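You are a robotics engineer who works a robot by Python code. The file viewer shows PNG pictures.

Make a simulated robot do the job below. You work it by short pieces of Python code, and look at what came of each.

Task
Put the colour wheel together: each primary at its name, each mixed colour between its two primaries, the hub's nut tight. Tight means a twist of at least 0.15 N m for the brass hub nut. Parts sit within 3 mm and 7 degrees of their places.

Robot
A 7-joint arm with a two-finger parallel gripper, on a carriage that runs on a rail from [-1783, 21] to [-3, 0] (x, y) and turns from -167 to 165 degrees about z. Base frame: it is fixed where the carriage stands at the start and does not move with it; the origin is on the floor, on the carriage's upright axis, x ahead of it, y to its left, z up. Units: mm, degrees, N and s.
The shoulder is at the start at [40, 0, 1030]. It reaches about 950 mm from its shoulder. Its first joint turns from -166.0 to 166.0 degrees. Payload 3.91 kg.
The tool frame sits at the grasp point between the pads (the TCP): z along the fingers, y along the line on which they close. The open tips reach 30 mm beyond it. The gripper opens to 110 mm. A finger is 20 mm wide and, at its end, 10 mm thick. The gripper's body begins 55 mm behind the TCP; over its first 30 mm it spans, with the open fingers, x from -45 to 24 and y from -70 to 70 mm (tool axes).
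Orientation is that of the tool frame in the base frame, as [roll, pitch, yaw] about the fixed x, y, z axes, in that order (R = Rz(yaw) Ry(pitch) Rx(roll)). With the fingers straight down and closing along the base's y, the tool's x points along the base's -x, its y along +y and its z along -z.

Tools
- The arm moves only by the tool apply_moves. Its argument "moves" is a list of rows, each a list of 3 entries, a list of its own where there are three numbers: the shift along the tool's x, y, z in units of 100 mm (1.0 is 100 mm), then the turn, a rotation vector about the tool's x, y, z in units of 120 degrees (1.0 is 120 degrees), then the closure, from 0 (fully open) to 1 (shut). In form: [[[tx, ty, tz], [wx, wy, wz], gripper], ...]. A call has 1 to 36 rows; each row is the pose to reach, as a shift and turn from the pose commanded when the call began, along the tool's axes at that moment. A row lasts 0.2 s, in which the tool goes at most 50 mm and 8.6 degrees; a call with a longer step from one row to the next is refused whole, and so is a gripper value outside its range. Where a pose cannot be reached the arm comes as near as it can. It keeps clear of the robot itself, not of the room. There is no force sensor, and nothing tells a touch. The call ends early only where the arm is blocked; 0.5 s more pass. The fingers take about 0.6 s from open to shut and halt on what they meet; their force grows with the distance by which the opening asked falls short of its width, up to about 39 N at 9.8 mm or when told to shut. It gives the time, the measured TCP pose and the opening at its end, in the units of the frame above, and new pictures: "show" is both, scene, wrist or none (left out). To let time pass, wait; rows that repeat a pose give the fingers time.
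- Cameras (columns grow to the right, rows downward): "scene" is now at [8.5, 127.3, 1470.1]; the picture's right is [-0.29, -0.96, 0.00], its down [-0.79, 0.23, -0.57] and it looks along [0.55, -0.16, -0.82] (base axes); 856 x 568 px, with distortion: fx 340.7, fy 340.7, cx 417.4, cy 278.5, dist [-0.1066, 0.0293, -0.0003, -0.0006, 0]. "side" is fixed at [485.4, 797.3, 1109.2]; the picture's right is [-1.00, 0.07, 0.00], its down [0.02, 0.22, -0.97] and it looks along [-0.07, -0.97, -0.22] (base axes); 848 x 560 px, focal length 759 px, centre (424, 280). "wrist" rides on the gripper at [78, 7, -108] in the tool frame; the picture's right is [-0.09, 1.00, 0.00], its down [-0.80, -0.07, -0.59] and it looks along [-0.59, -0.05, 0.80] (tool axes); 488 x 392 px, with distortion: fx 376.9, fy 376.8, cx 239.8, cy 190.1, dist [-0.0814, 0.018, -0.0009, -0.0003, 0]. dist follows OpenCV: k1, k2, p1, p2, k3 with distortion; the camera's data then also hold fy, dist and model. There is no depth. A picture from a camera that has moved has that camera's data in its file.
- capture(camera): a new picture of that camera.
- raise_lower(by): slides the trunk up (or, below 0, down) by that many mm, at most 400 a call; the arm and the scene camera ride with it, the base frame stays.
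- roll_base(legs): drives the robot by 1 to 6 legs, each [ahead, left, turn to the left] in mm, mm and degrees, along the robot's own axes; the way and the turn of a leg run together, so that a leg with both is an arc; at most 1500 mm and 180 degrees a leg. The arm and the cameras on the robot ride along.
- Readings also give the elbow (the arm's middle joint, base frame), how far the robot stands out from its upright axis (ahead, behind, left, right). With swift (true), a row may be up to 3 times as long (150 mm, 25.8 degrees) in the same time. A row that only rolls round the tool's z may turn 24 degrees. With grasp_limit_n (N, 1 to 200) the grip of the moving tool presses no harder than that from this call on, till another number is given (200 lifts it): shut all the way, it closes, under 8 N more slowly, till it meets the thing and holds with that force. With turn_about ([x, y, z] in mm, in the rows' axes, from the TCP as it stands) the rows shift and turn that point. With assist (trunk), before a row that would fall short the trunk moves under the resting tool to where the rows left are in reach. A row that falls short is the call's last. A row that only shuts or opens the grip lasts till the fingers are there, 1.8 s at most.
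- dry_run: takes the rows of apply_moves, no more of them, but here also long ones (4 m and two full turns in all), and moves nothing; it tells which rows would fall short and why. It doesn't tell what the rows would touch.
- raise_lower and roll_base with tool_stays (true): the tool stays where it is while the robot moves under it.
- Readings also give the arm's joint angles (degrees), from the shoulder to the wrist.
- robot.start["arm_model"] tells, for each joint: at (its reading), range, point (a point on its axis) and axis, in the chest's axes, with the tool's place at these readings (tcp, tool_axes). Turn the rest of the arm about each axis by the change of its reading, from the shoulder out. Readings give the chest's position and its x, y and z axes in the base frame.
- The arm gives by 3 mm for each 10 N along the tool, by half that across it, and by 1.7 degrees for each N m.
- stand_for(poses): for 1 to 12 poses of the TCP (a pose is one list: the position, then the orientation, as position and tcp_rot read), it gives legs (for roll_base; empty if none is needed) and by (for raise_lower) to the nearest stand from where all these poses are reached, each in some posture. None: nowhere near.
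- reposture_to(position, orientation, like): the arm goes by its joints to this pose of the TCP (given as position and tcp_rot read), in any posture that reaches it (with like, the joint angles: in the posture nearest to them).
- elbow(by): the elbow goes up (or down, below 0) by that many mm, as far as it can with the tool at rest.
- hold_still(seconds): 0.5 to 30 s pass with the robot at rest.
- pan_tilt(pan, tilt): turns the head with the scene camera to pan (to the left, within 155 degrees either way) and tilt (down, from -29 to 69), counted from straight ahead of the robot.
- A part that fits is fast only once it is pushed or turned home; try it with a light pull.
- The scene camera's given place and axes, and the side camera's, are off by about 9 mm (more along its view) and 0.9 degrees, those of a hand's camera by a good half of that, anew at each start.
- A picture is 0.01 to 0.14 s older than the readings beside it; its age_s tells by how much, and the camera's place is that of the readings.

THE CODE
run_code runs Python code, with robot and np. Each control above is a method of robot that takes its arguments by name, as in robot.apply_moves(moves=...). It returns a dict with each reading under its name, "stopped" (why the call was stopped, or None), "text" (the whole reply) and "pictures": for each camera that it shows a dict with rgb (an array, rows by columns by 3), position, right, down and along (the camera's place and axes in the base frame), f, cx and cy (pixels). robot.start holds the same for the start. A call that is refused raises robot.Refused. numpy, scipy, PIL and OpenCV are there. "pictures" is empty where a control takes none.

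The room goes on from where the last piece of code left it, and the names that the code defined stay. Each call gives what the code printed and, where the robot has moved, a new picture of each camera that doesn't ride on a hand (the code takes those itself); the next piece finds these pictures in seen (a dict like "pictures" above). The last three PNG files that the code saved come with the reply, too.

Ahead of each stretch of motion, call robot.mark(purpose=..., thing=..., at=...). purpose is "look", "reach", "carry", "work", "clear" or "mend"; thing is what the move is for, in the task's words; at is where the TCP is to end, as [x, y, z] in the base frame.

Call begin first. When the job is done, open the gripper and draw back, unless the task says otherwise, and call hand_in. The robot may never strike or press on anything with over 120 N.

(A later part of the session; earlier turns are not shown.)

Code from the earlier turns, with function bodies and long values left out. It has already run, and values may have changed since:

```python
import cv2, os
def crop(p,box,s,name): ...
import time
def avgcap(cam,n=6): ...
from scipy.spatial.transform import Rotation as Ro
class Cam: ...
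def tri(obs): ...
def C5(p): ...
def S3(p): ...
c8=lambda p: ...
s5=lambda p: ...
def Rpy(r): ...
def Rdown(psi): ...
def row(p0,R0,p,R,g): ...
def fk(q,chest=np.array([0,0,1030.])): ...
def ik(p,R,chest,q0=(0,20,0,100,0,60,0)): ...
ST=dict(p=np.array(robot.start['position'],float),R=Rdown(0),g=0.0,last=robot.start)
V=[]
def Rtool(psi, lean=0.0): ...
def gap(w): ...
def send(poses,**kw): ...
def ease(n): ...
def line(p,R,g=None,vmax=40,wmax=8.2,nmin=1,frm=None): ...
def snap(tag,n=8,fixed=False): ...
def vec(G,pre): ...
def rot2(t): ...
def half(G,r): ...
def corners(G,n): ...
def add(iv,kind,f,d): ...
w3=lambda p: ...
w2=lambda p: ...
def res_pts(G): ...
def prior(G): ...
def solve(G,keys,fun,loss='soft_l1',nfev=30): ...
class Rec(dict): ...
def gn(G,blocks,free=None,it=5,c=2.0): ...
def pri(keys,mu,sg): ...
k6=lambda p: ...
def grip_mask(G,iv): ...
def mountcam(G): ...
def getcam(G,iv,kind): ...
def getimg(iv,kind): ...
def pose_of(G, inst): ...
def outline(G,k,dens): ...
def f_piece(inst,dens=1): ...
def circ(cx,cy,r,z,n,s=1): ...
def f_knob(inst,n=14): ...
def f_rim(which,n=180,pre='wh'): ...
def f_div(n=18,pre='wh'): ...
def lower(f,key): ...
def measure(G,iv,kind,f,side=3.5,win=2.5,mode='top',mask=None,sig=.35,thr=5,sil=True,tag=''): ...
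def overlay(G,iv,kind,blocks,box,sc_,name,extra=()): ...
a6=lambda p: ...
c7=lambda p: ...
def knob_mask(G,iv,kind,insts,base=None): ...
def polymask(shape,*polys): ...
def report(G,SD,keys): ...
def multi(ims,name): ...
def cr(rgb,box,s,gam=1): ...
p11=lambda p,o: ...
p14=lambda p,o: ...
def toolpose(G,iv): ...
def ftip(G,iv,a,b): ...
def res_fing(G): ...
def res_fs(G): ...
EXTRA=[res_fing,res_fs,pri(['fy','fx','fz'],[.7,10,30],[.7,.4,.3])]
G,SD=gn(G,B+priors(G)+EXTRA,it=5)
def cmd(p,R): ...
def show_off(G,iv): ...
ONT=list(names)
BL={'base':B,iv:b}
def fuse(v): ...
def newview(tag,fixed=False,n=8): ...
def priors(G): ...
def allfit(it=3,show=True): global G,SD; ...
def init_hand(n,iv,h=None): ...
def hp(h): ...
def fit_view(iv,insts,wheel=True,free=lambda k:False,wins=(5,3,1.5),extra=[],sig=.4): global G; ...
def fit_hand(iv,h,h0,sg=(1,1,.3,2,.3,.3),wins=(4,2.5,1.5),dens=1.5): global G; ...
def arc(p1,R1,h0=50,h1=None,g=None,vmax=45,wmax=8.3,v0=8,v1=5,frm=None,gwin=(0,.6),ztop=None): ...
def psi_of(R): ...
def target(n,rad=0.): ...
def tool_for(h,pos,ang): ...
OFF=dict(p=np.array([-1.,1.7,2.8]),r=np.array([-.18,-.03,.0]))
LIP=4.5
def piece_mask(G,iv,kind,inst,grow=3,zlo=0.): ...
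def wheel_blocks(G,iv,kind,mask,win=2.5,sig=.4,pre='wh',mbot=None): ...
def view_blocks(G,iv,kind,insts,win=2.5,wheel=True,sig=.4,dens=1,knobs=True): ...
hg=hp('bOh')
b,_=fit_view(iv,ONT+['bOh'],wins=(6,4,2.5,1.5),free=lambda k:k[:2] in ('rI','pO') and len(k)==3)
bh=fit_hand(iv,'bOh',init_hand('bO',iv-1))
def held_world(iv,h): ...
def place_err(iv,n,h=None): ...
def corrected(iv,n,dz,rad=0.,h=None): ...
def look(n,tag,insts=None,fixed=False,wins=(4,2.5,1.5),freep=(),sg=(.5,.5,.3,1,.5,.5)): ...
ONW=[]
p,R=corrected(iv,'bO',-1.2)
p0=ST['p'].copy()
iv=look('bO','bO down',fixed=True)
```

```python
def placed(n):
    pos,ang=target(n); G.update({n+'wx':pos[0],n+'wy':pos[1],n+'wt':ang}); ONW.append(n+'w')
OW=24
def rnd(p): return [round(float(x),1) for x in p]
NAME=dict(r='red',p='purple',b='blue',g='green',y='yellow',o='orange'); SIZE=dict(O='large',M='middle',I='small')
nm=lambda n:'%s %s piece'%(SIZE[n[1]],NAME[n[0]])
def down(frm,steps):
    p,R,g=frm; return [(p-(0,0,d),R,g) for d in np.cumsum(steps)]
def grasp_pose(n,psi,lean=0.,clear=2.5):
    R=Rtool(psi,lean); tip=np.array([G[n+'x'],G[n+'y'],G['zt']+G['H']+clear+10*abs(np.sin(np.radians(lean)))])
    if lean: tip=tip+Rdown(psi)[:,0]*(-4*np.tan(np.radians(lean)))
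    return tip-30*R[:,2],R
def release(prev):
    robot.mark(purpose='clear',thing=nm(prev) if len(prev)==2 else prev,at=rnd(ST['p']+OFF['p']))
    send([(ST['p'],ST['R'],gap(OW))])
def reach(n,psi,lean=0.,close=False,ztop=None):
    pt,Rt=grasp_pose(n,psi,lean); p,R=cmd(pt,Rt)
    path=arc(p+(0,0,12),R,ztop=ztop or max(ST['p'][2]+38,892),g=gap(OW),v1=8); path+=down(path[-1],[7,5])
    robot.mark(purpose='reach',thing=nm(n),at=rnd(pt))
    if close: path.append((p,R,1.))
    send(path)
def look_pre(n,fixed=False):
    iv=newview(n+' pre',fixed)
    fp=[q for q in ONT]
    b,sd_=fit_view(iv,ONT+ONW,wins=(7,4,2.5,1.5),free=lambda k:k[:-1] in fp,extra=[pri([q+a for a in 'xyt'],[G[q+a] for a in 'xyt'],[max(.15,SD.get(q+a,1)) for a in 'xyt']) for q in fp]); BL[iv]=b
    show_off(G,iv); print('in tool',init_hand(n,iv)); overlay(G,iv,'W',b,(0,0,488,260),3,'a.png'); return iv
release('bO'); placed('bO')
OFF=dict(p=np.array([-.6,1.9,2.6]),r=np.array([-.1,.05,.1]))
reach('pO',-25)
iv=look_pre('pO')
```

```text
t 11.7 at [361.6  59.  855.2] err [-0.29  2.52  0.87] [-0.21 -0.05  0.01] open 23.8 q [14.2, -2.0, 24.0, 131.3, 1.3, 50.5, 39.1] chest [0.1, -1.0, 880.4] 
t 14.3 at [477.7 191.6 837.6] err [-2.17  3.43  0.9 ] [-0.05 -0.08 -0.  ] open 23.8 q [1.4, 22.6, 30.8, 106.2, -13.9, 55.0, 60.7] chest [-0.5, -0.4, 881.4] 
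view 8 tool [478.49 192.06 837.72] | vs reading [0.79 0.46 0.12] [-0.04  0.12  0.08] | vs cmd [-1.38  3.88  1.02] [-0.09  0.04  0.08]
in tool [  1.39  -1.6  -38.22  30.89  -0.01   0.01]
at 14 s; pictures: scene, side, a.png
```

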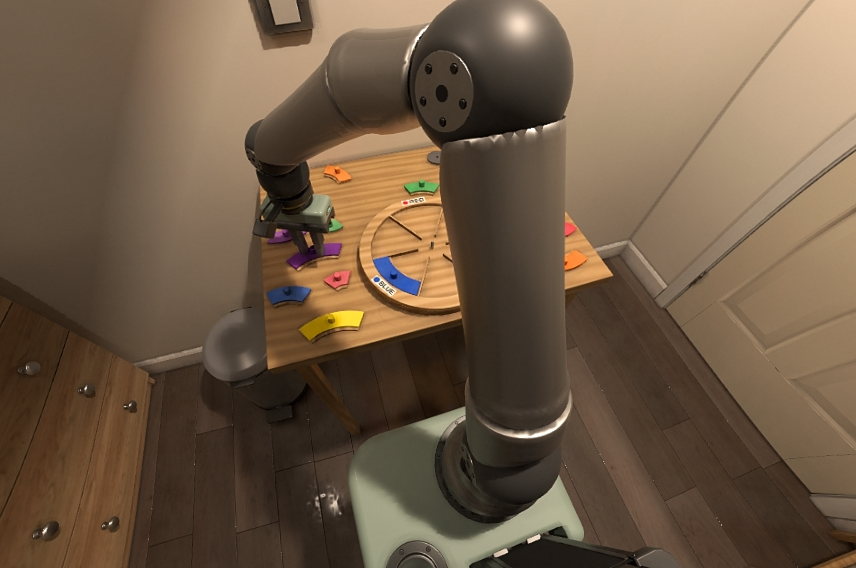

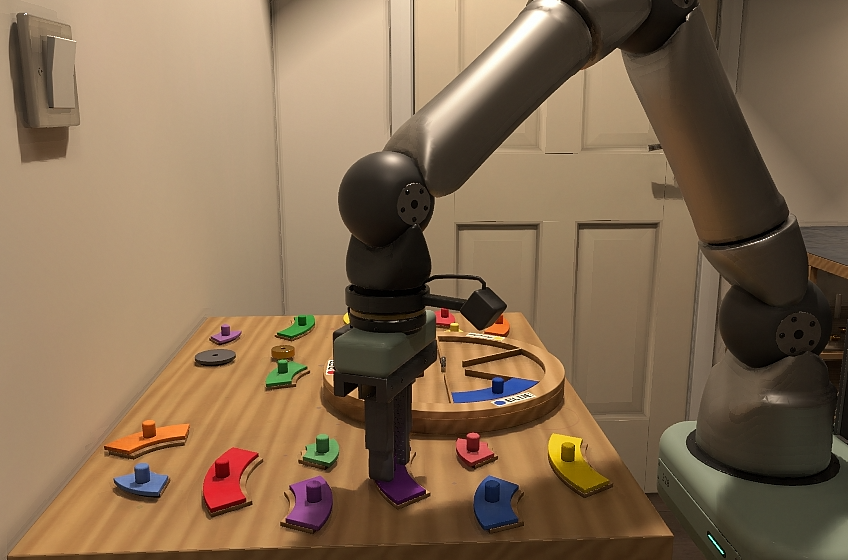

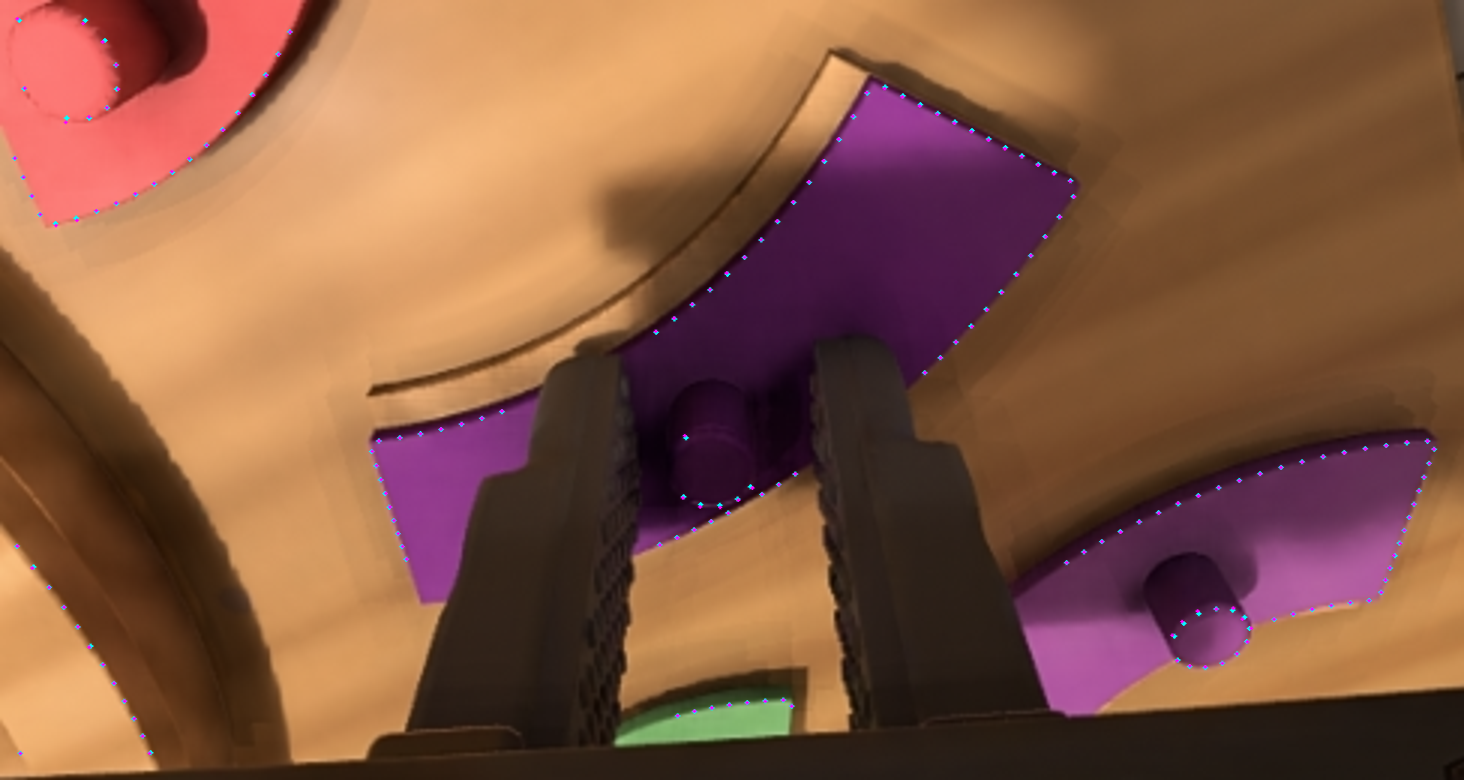

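```python
def close_on(n,iv,clear=2.3,lean=0.):
    Rt,tt=toolpose(G,iv); want,_=grasp_pose(n,psi_of(Rt),lean,clear); d=want-tt
    yv=Rt[:,1]; dy=d@yv; mv=yv*dy*(abs(dy)>.6)+np.array([0,0,d[2]])*(d[2]<-1.2)
    p=ST['p']+mv; rows=[(p,ST['R'],gap(19))] if np.linalg.norm(mv)>0 else []
    send(rows+[(p,ST['R'],1.)])
    ONT.remove(n); iv=newview(n+' grip')
    h0=init_hand(n,iv)
    b,_=fit_view(iv,ONT+ONW+[n+'h'],wins=(4,2.5,1.5)); BL[iv]=b; show_off(G,iv)
    h0=init_hand(n,iv); print('expected',h0); HG[n]=h0.copy()
    G[n+'hy']=h0[1]=0.2
    bh=fit_hand(iv,n+'h',h0,sg=(1,1,.2,3,.3,.3),wins=(6,4,2.5,1.5)); HG[n]=hp(n+'h'); HV[n]=iv
    overlay(G,iv,'W',b+[bh],(0,0,488,260),2,'b.png'); return iv
HG={};HV={}
OFFW=dict(p=np.array([-.3,2.05,1.1]),r=np.array([-.0,.15,.15]))
def carry(n,hov=11.,ztop=None,mid=None,turn=None):
    pos,ang=target(n); pt,Rt=tool_for(n+'h',pos+(0,0,hov),ang)
    p,R=pt-OFFW['p'],Ro.from_rotvec(-OFFW['r'],degrees=True).as_matrix()@Rt
    print('carry to',pt,'psi',psi_of(Rt))
    path=mid or []
    path=path+arc(p+(0,0,8),R,ztop=ztop or 898,v1=6,frm=path[-1] if path else None); path+=down(path[-1],[5,3])
    t=robot.dry_run(moves=[row(ST['p'],ST['R'],*x) for x in path[-36:]])['text']
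    if 'every row' not in t: print(t); raise RuntimeError('reach')
    robot.mark(purpose='carry',thing=nm(n),at=rnd(pt-(0,0,hov)))
    send(path)
iv=close_on('pO',iv)
carry('pO')
iv=look('pO','pO hover',wins=(6,4,2.5,1.5),freep=('bOw',))
```

```text
t 15.6 at [476.7 188.2 837.9] err [-2.49  1.47  1.2 ] [-0.05 -0.08 -0.  ] open 10.7 q [1.7, 22.3, 30.8, 106.5, -13.7, 54.9, 60.3] chest [-0.4, -0.3, 881.3] 
view 9 tool [477.72 189.58 837.89] | vs reading [ 1.02  1.38 -0.01] [0.07 0.04 0.17] | vs cmd [-1.47  2.85  1.2 ] [ 0.02 -0.04  0.17]
expected [  1.03   0.91 -38.4   30.81  -0.15   0.03]
pOh [  1.21  -0.09 -38.31  30.96   0.39  -0.06] sd [0.07 0.06 0.11 0.06 0.14 0.22] rms px 0.18 95
carry to [462.44  57.01 866.32] psi 28.376291118889018
t 18.3 at [462.2  56.5 866.1] err [-0.54  1.54  0.88] [ 0.29  0.01 -0.13] open 10.6 q [23.1, 12.7, 34.9, 114.2, -9.2, 55.5, -11.7] chest [-0.2, -0.3, 881.3] 
view 10 tool [461.68  57.56 866.89] | vs reading [-0.52  1.06  0.79] [0.   0.01 0.07] | vs cmd [-1.06  2.6   1.67] [ 0.29  0.02 -0.06]
pOh [  1.16  -0.11 -38.26  30.94   0.63  -0.49] sd [0.07 0.06 0.13 0.07 0.15 0.27] rms px 0.19 95
pO held-target [-0.64  0.78 11.63] rad/tan [0.35 0.95] ang -0.22 tilt [-0.4 -0.7]
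at 18 s; pictures: scene, side, b.png, a.png
```

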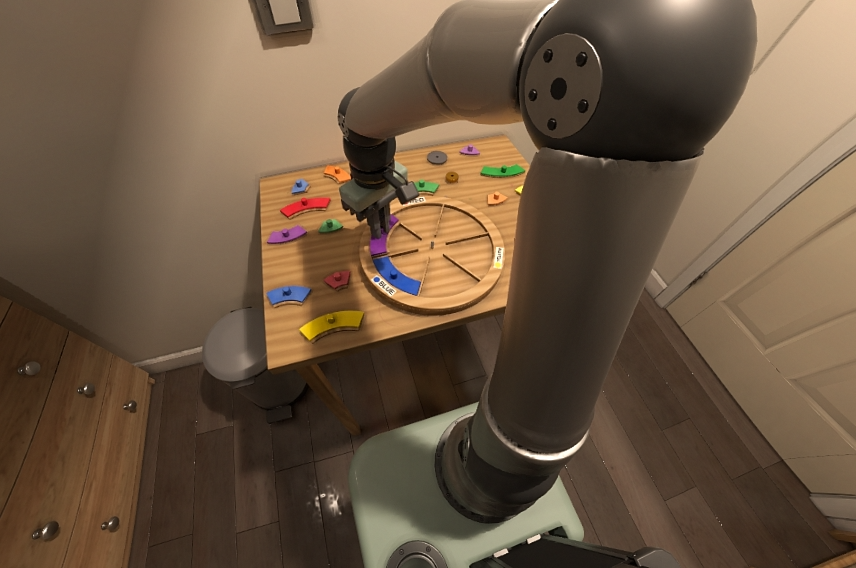

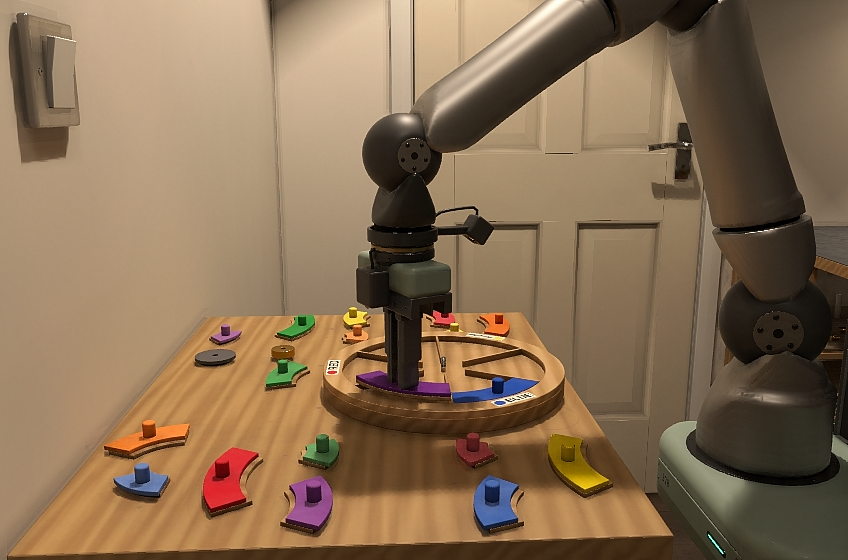

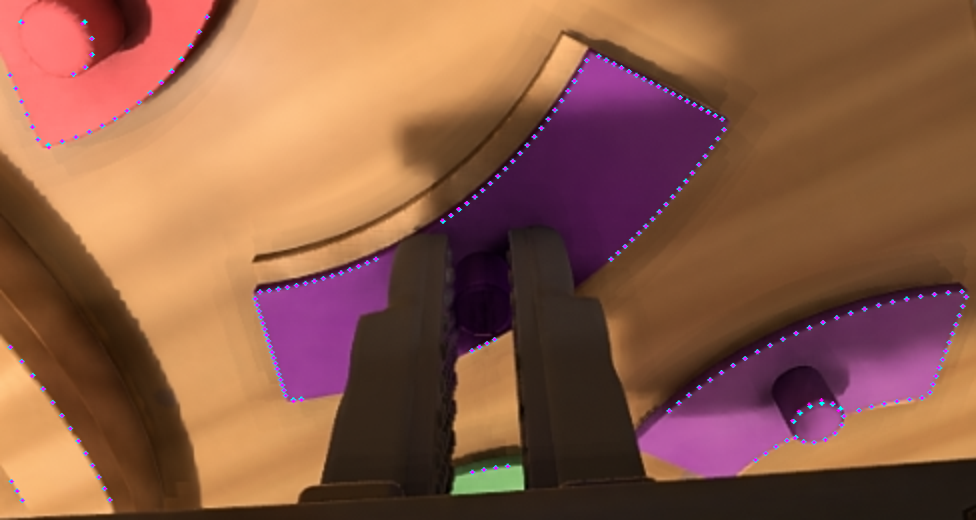

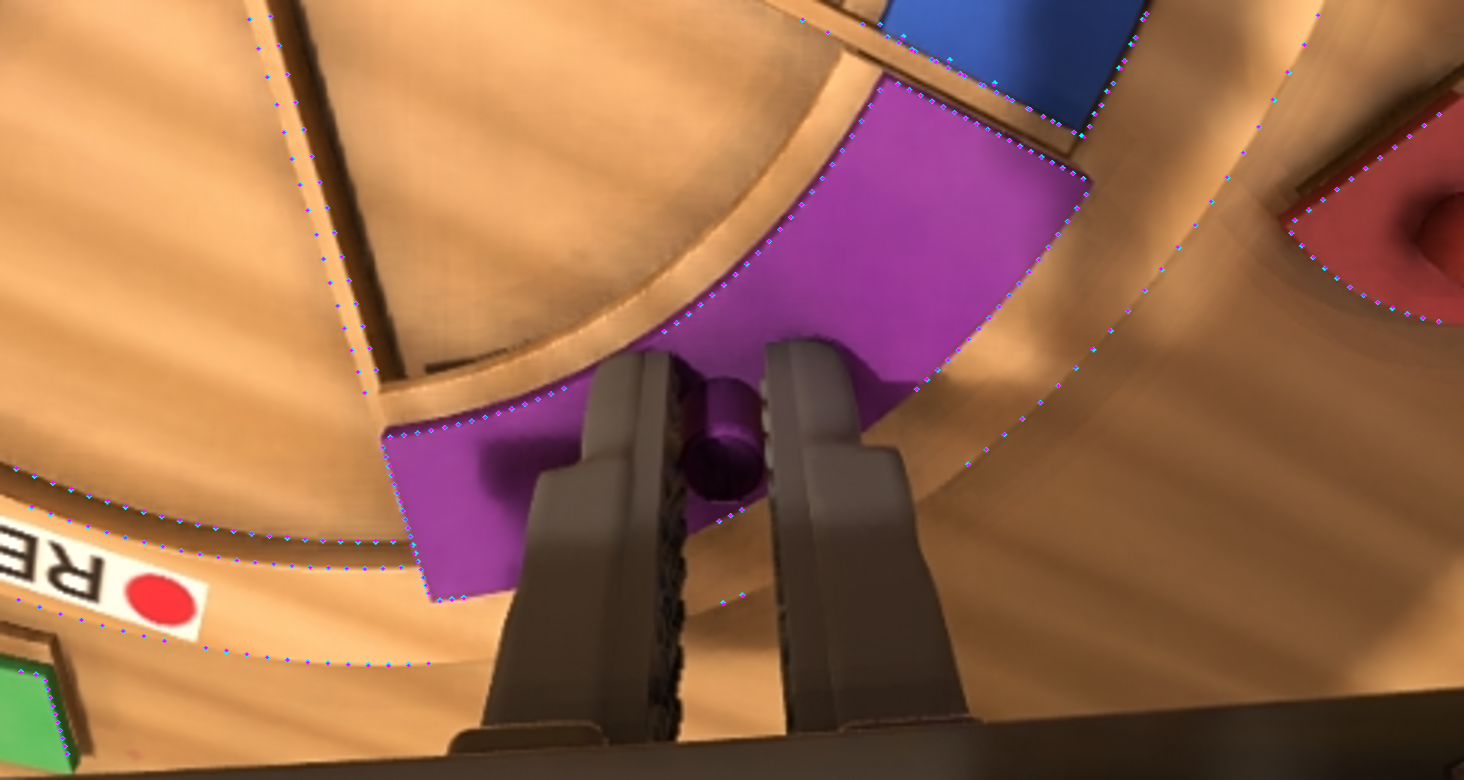

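```python
t0=time.time(); EXTRA.append(lambda G:np.array([(G[n+a]-m)/s for n in ONW for a,m,s in zip('xyt',list(target(n[:2])[0][:2])+[target(n[:2])[1]],(.7,.7,.7))]))
allfit(2); print(time.time()-t0)
fit_hand(iv,'pOh',init_hand('pO',HV['pO'])*[1,0,1,1,1,1],sg=(1,1,.2,3,.3,.3)); place_err(iv,'pO')
p,R=corrected(iv,'pO',8.3)
send([(p,R,1.)])
iv=look('pO','pO rim',freep=('bOw',),sg=(.5,.5,.1,1,.2,.2))
```

```text
zt=799.61(0.54) H=7.36(0.30) hk=13.30(0.06) rk=5.71(0.03) g=2.27(0.16) Or1=86.68(0.31) Or2=115.83(0.32) Mr1=56.75(0.32) Mr2=86.12(0.32) Ir1=26.83(0.31) Ir2=56.12(0.31) Ork=101.50(0.34) Mrk=71.38(0.34) Irk=41.59(0.32) whx=411.90(0.22) why=-30.20(0.19) wht=-0.69(0.05) Rin=116.39(0.10) Rout=137.55(0.12) hf=17.46(0.32) hr=7.61(0.11) hd=7.85(0.11) wd=1.32(0.02)
W [-2.1   2.14  2.79 -0.16  0.64 -0.22]
4.635456562042236
pOh [  1.17  -0.02 -38.3   30.91   0.31  -0.2 ] sd [0.07 0.06 0.11 0.06 0.14 0.22] rms px 0.17 94
pO held-target [-0.8   0.54 11.56] rad/tan [0.06 0.97] ang -0.24 tilt [-0.26 -0.25]
t 18.8 at [462.3  57.4 863.7] err [-1.24  2.99  1.74] [0.16 0.05 0.13] open 10.6 q [23.0, 13.1, 34.9, 114.3, -9.5, 55.1, -12.0] chest [-0.2, -0.3, 881.3] 
view 11 tool [462.53  56.88 863.67] | vs reading [ 0.23 -0.52 -0.03] [ 0.07  0.04 -0.01] | vs cmd [-1.02  2.47  1.71] [0.23 0.09 0.12]
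pOh [  1.17  -0.03 -38.28  30.96   0.39  -0.24] sd [0.06 0.06 0.08 0.05 0.12 0.16] rms px 0.12 95
pO held-target [-0.    0.34  8.32] rad/tan [0.29 0.18] ang 0.24 tilt [-0.22 -0.31]
at 19 s; pictures: scene, side, a.png
```

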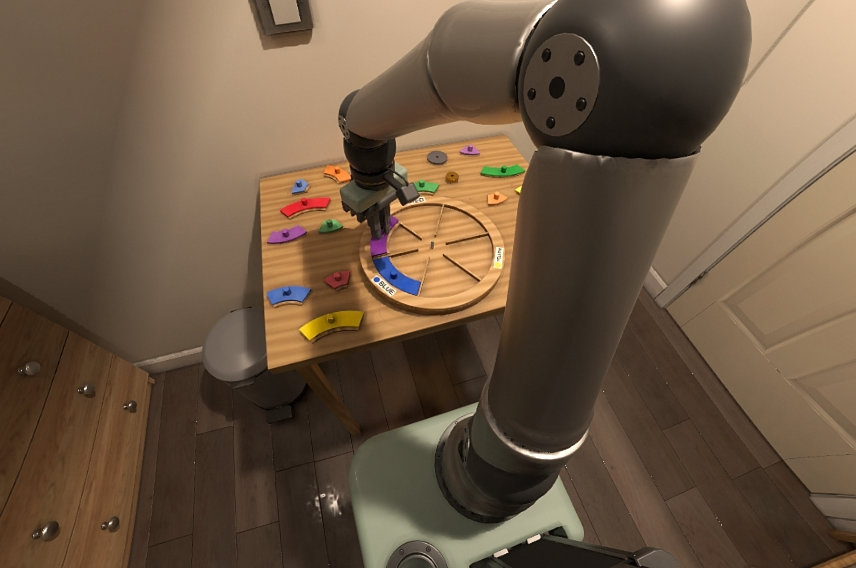

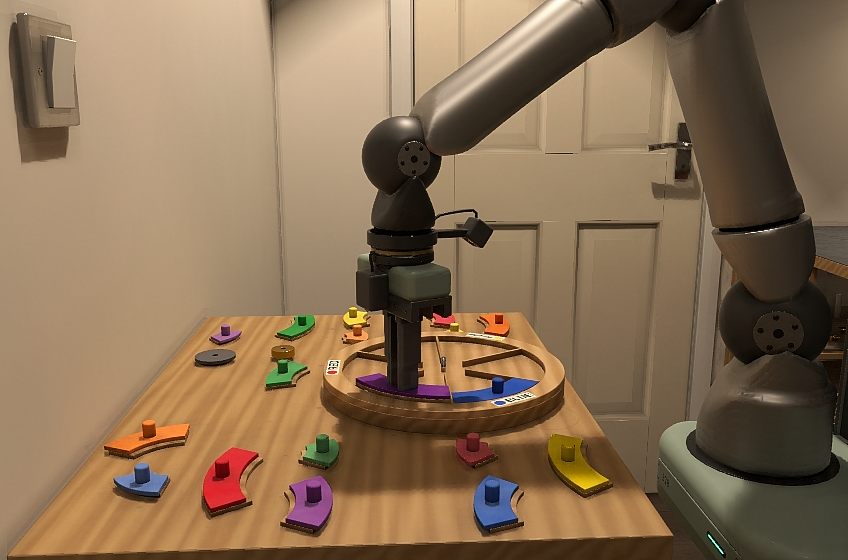

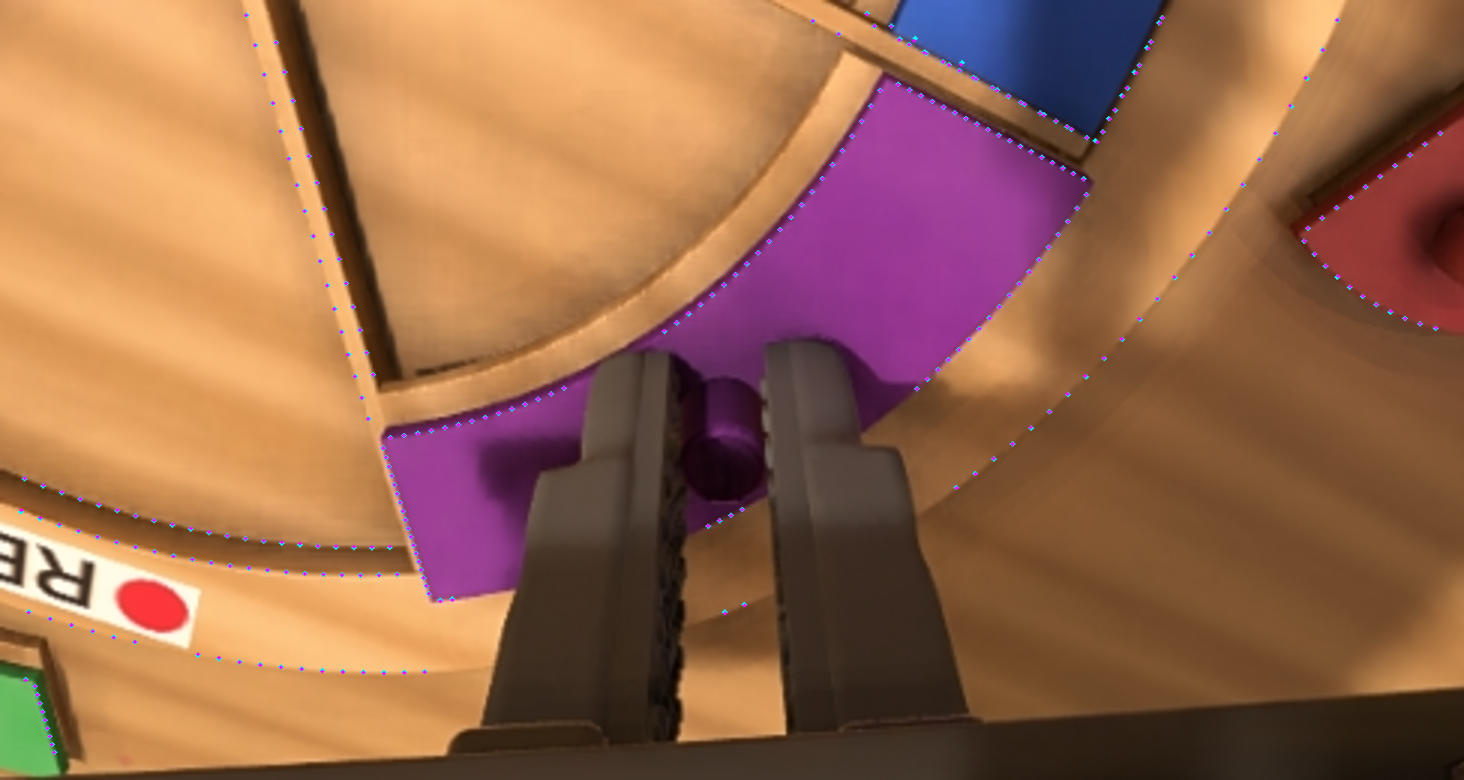

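```python
def insert(n,iv,rad=-.15,over=1.0,h=None):
    p,R=corrected(iv,n,-over,rad,h); p0=ST['p'].copy(); D=p0[2]-p[2]
    at=lambda f:np.r_[p[:2],p0[2]-D*f]
    rows=[(at(.12),R,1.),(at(.5),R,1.),(at(1.),R,1.)] if D<10.5 else [(at(.17),R,1.),(at(.36),R,1.),(at(.7),R,1.),(at(1.),R,1.)]
    send(rows)
def check(n,fixed=False):
    iv=newview(n+' down',fixed); h=n+'h'
    b,_=fit_view(iv,ONT+ONW+[h],wins=(4,2.5,1.5)); show_off(G,iv); place_err(iv,n)
    R,t=pose_of(G,h); P=outline(G,n[1],1)[0]@R.T+t
    Rt,tt=toolpose(G,iv); overlay(G,iv,'W',[],(0,0,488,260),3,'a.png',extra=[P@Rt.T+tt]); return iv
insert('pO',iv)
iv=check('pO')
```

```text
t 19.7 at [461.3  55.7 856.5] err [-2.17  1.75  3.86] [ 0.21 -0.04  0.07] open 10.8 q [22.9, 13.7, 34.6, 115.1, -9.8, 53.7, -11.5] chest [-0.4, -0.3, 881.4] 
view 12 tool [461.92  55.25 855.78] | vs reading [ 0.62 -0.45 -0.72] [ 0.13  0.01 -0.11] | vs cmd [-1.55  1.3   3.14] [ 0.34 -0.03 -0.03]
pO held-target [-0.53 -1.22  0.44] rad/tan [-1.32 -0.17] ang -0.16 tilt [-0.34 -0.42]
at 20 s; pictures: scene, side, a.png
```

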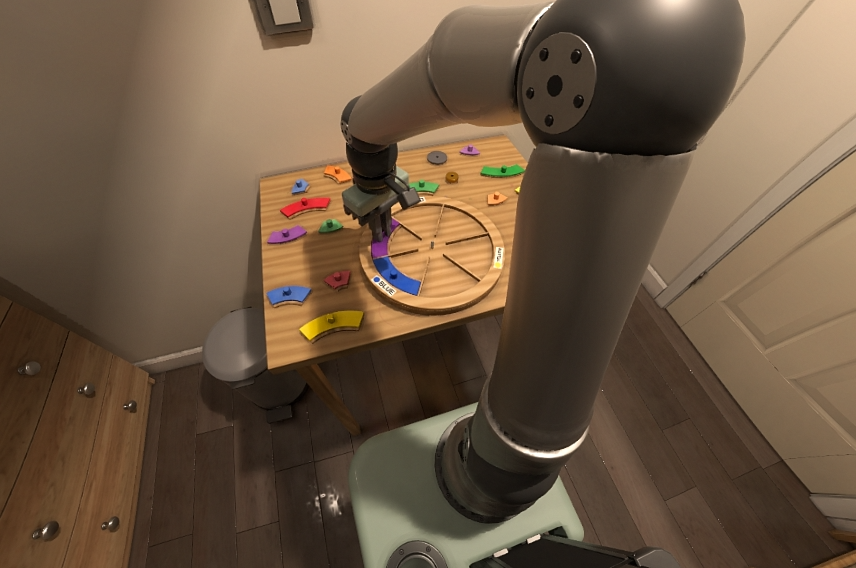

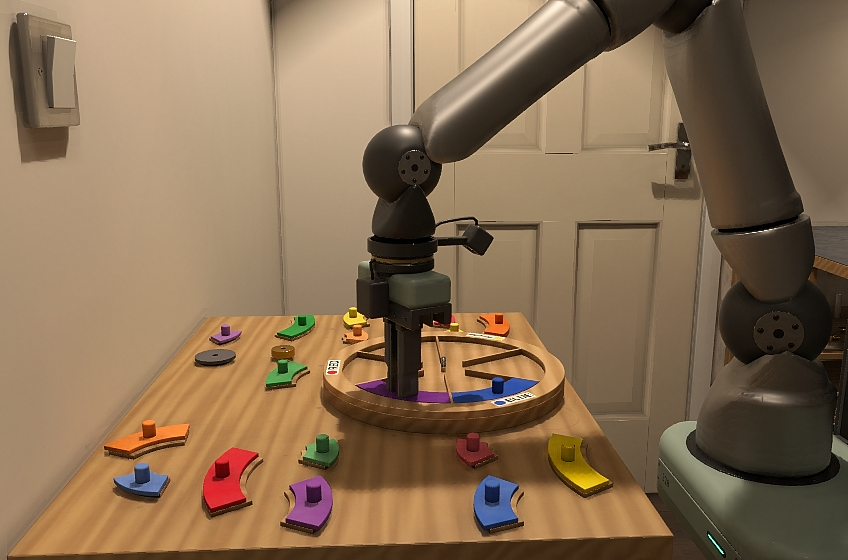

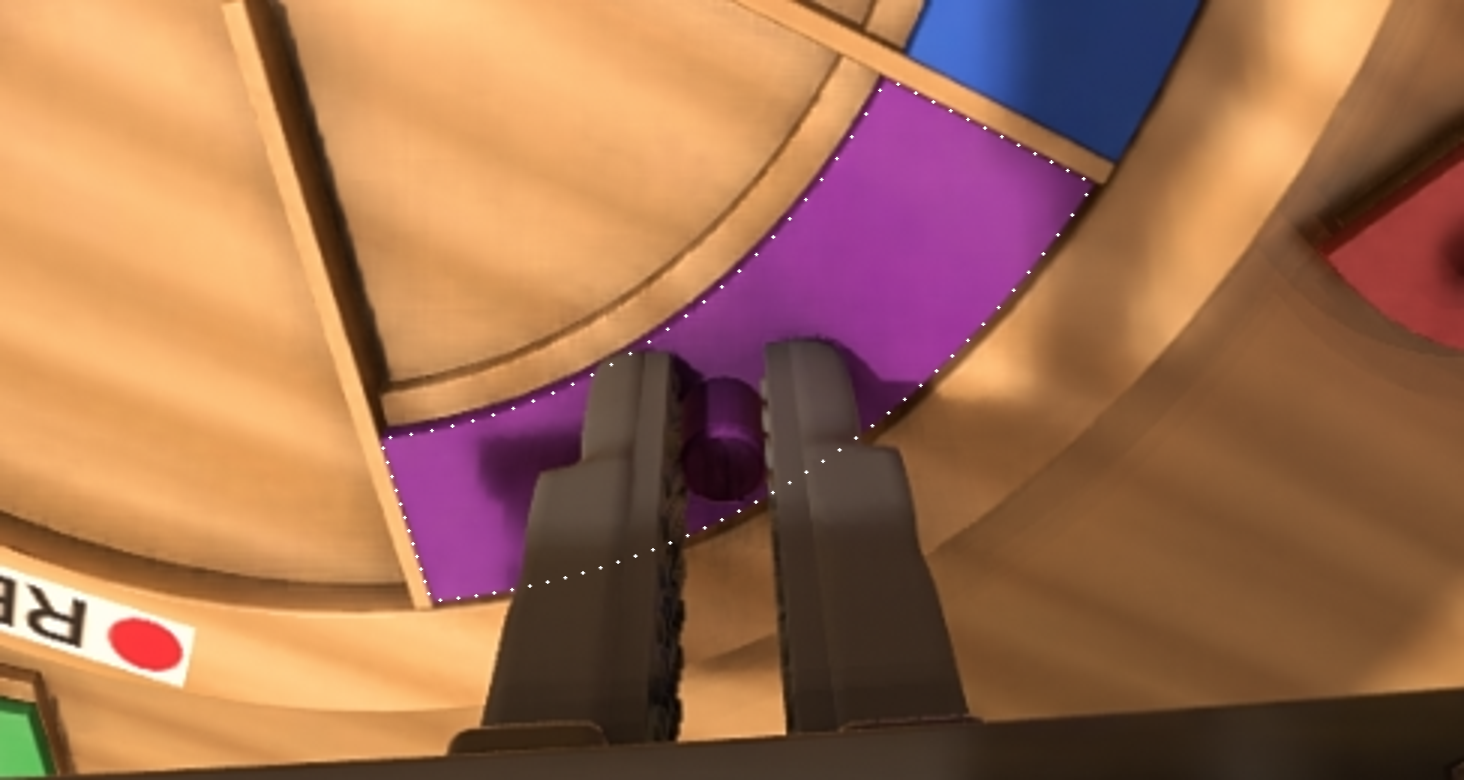

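```python
def seat(n,iv,rad=.45,lift=.7):
    p,R=corrected(iv,n,0,rad); p[2]=ST['p'][2]+lift
    send([(p,ST['R'],1.)])
def finish(n,iv):
    R,t=held_world(iv,n+'h'); release(n); placed(n)
    G.update({n+'wx':t[0],n+'wy':t[1]}); a=np.degrees(np.arctan2(R[1,0],R[0,0])); G[n+'wt']+=(a-G[n+'wt']+180)%360-180
seat('pO',iv)
iv=check('pO')
finish('pO',iv)
OFF=dict(p=np.array([-1.3,3.2,1.3]),r=np.array([0,.05,.1]))
reach('rO',15)
iv=look_pre('rO')
```

```text
t 20.0 at [461.3  55.7 856.5] err [-2.93  0.14  3.16] [ 0.07  0.   -0.03] open 10.5 q [22.8, 13.7, 34.5, 115.0, -9.9, 53.8, -11.3] chest [-0.6, -0.4, 881.4] 
view 13 tool [461.94  55.31 855.78] | vs reading [ 0.64 -0.39 -0.72] [ 0.19  0.01 -0.04] | vs cmd [-2.29 -0.25  2.44] [ 0.26  0.01 -0.07]
pO held-target [-0.53 -1.22  0.43] rad/tan [-1.32 -0.16] ang -0.19 tilt [-0.3  -0.34]
t 20.6 at [462.7  55.1 856.8] err [-1.53 -0.46  3.46] [ 0.07  0.   -0.03] open 23.6 q [22.8, 13.9, 34.5, 114.8, -10.0, 54.0, -11.3] chest [-0.5, -0.5, 881.3] 
t 23.1 at [620.8 189.9 838.4] err [-2.25  1.51  0.23] [ 0.15 -0.12 -0.1 ] open 23.6 q [-0.4, 41.5, 29.7, 75.2, -20.7, 68.5, 16.5] chest [0.5, 0.4, 880.5] 
view 14 tool [620.96 190.29 838.64] | vs reading [0.16 0.39 0.24] [-0.09  0.09  0.06] | vs cmd [-2.09  1.9   0.47] [ 0.06 -0.03 -0.04]
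in tool [  0.97   0.78 -39.03 -13.32  -0.04   0.09]
at 23 s; pictures: scene, side, a.png
```

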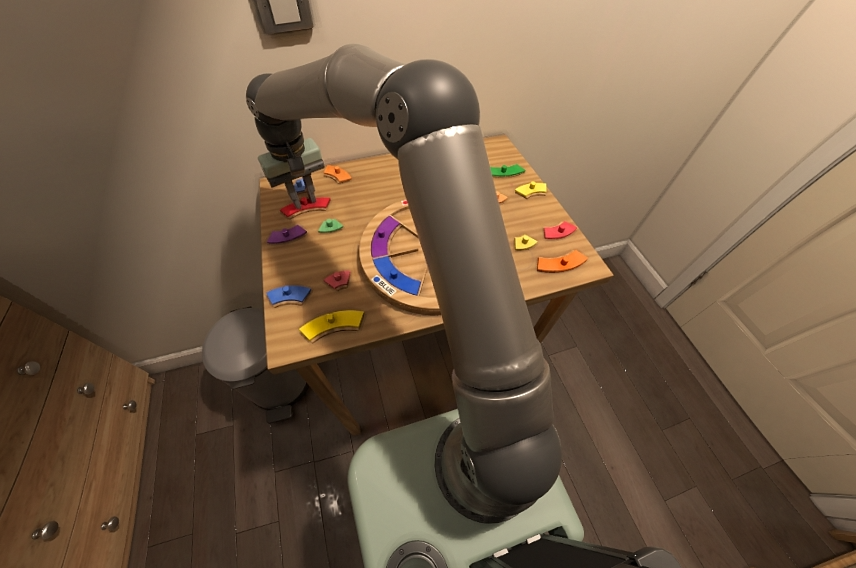

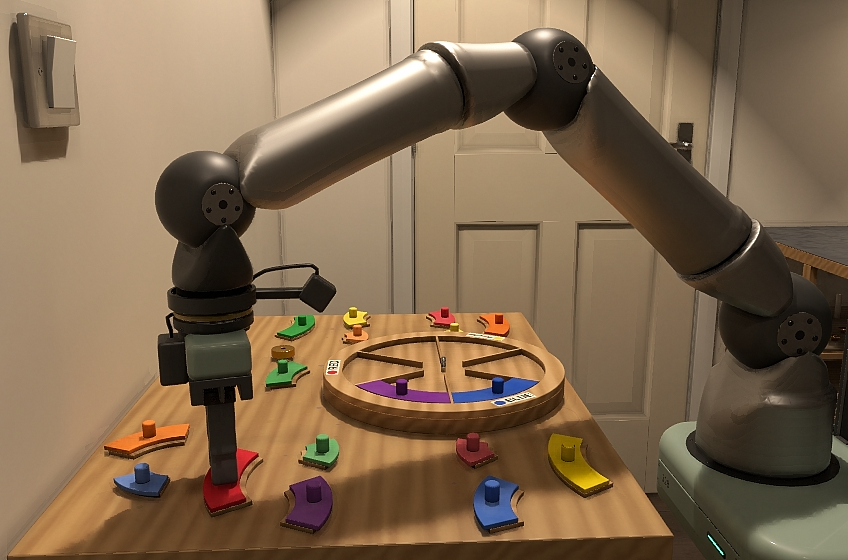

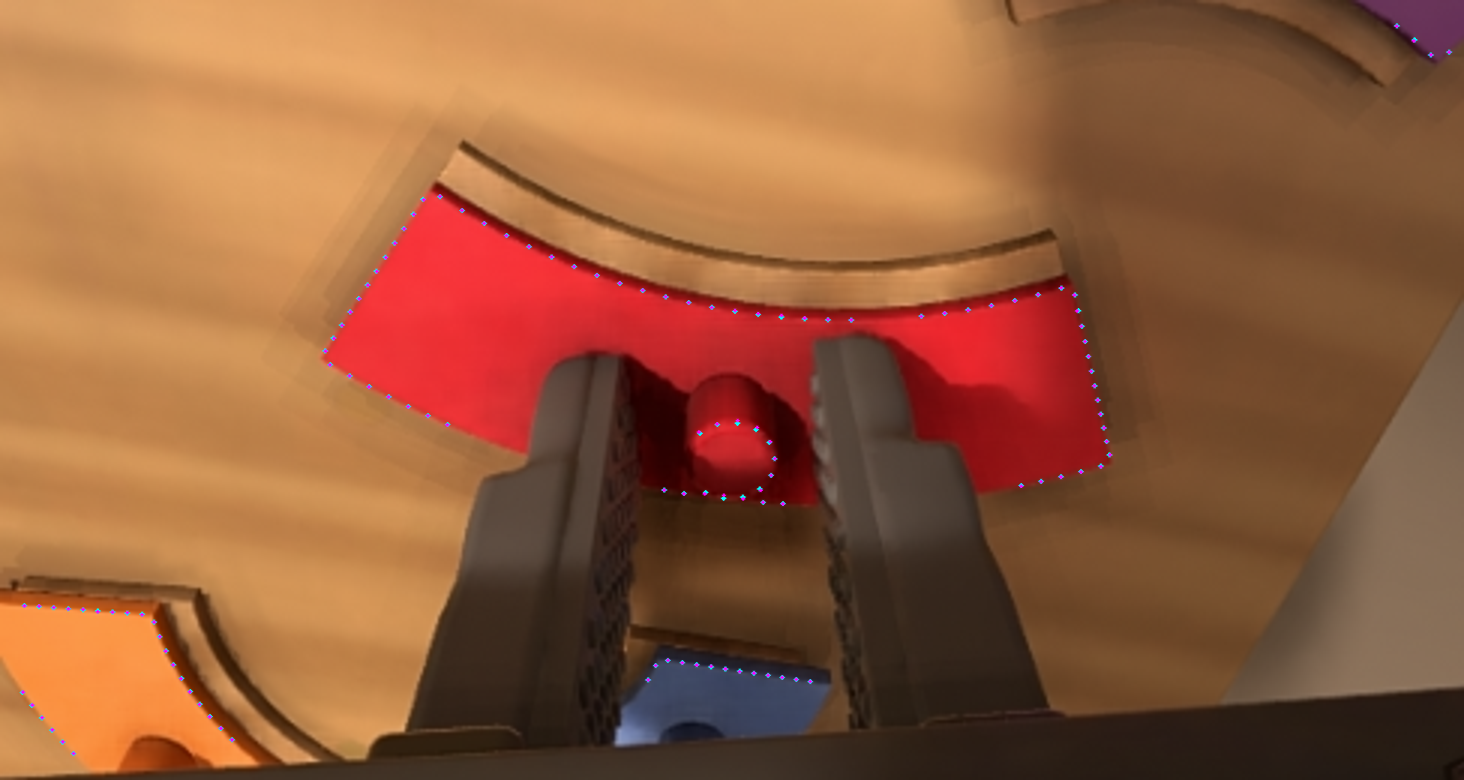

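```python
G['hf']+=.4
EXTRA.append(pri(['hf'],17.95,.15)); EXTRA.append(pri(['H'],7.5,.15))
allfit(2)
iv=close_on('rO',iv)
OFFW=dict(p=np.array([-1.,2.2,1.4]),r=np.array([.1,.05,.05]))
carry('rO')
iv=look('rO','rO hover',wins=(6,4,2.5,1.5),freep=('pOw',),sg=(.5,.5,.1,1,.2,.2))
```

```text
zt=799.34(0.45) H=7.60(0.11) hk=13.29(0.06) rk=5.72(0.03) g=2.32(0.14) Or1=86.75(0.28) Or2=115.92(0.29) Mr1=56.87(0.29) Mr2=86.23(0.29) Ir1=26.94(0.28) Ir2=56.23(0.28) Ork=101.54(0.31) Mrk=71.51(0.31) Irk=41.70(0.29) whx=411.91(0.21) why=-30.21(0.18) wht=-0.72(0.05) Rin=116.40(0.09) Rout=137.54(0.11) hf=17.78(0.11) hr=7.57(0.09) hd=7.83(0.10) wd=1.32(0.02)
W [-2.08  2.11  2.78 -0.17  0.64 -0.21]
t 24.6 at [621.7 191.7 839.9] err [-1.14  2.51  1.73] [ 0.05 -0.14 -0.1 ] open 10.9 q [-0.5, 41.6, 29.7, 74.9, -20.8, 68.7, 16.5] chest [0.5, 0.3, 880.5] 
view 15 tool [621.73 190.62 839.03] | vs reading [ 0.03 -1.08 -0.87] [-0.02  0.14  0.09] | vs cmd [-1.11  1.43  0.86] [ 0.03 -0.   -0.01]
expected [  0.15   0.66 -39.7  -13.36  -0.01   0.06]
rOh [  0.04  -0.07 -39.64 -13.54  -0.02  -0.25] sd [0.06 0.06 0.1  0.08 0.16 0.19] rms px 0.12 103
carry to [513.5  -31.4  867.76] psi 12.827214427132885
t 27.6 at [513.8 -32.5 869.1] err [-0.7   1.1   2.74] [-0.17  0.24  0.02] open 10.9 q [29.4, 19.8, 31.4, 104.3, -12.2, 59.7, -6.1] chest [0.5, 0.3, 880.7] 
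view 16 tool [513.17 -32.79 868.33] | vs reading [-0.63 -0.29 -0.77] [-0.09  0.04  0.1 ] | vs cmd [-1.34  0.81  1.97] [-0.26  0.28  0.12]
rOh [  0.02  -0.02 -39.62 -13.51  -0.05  -0.32] sd [0.05 0.06 0.08 0.07 0.14 0.15] rms px 0.19 103
rO held-target [-0.51 -1.59 11.59] rad/tan [-0.49 -1.6 ] ang 0.10 tilt [0.16 0.38]
at 28 s; pictures: scene, side, b.png, a.png
```

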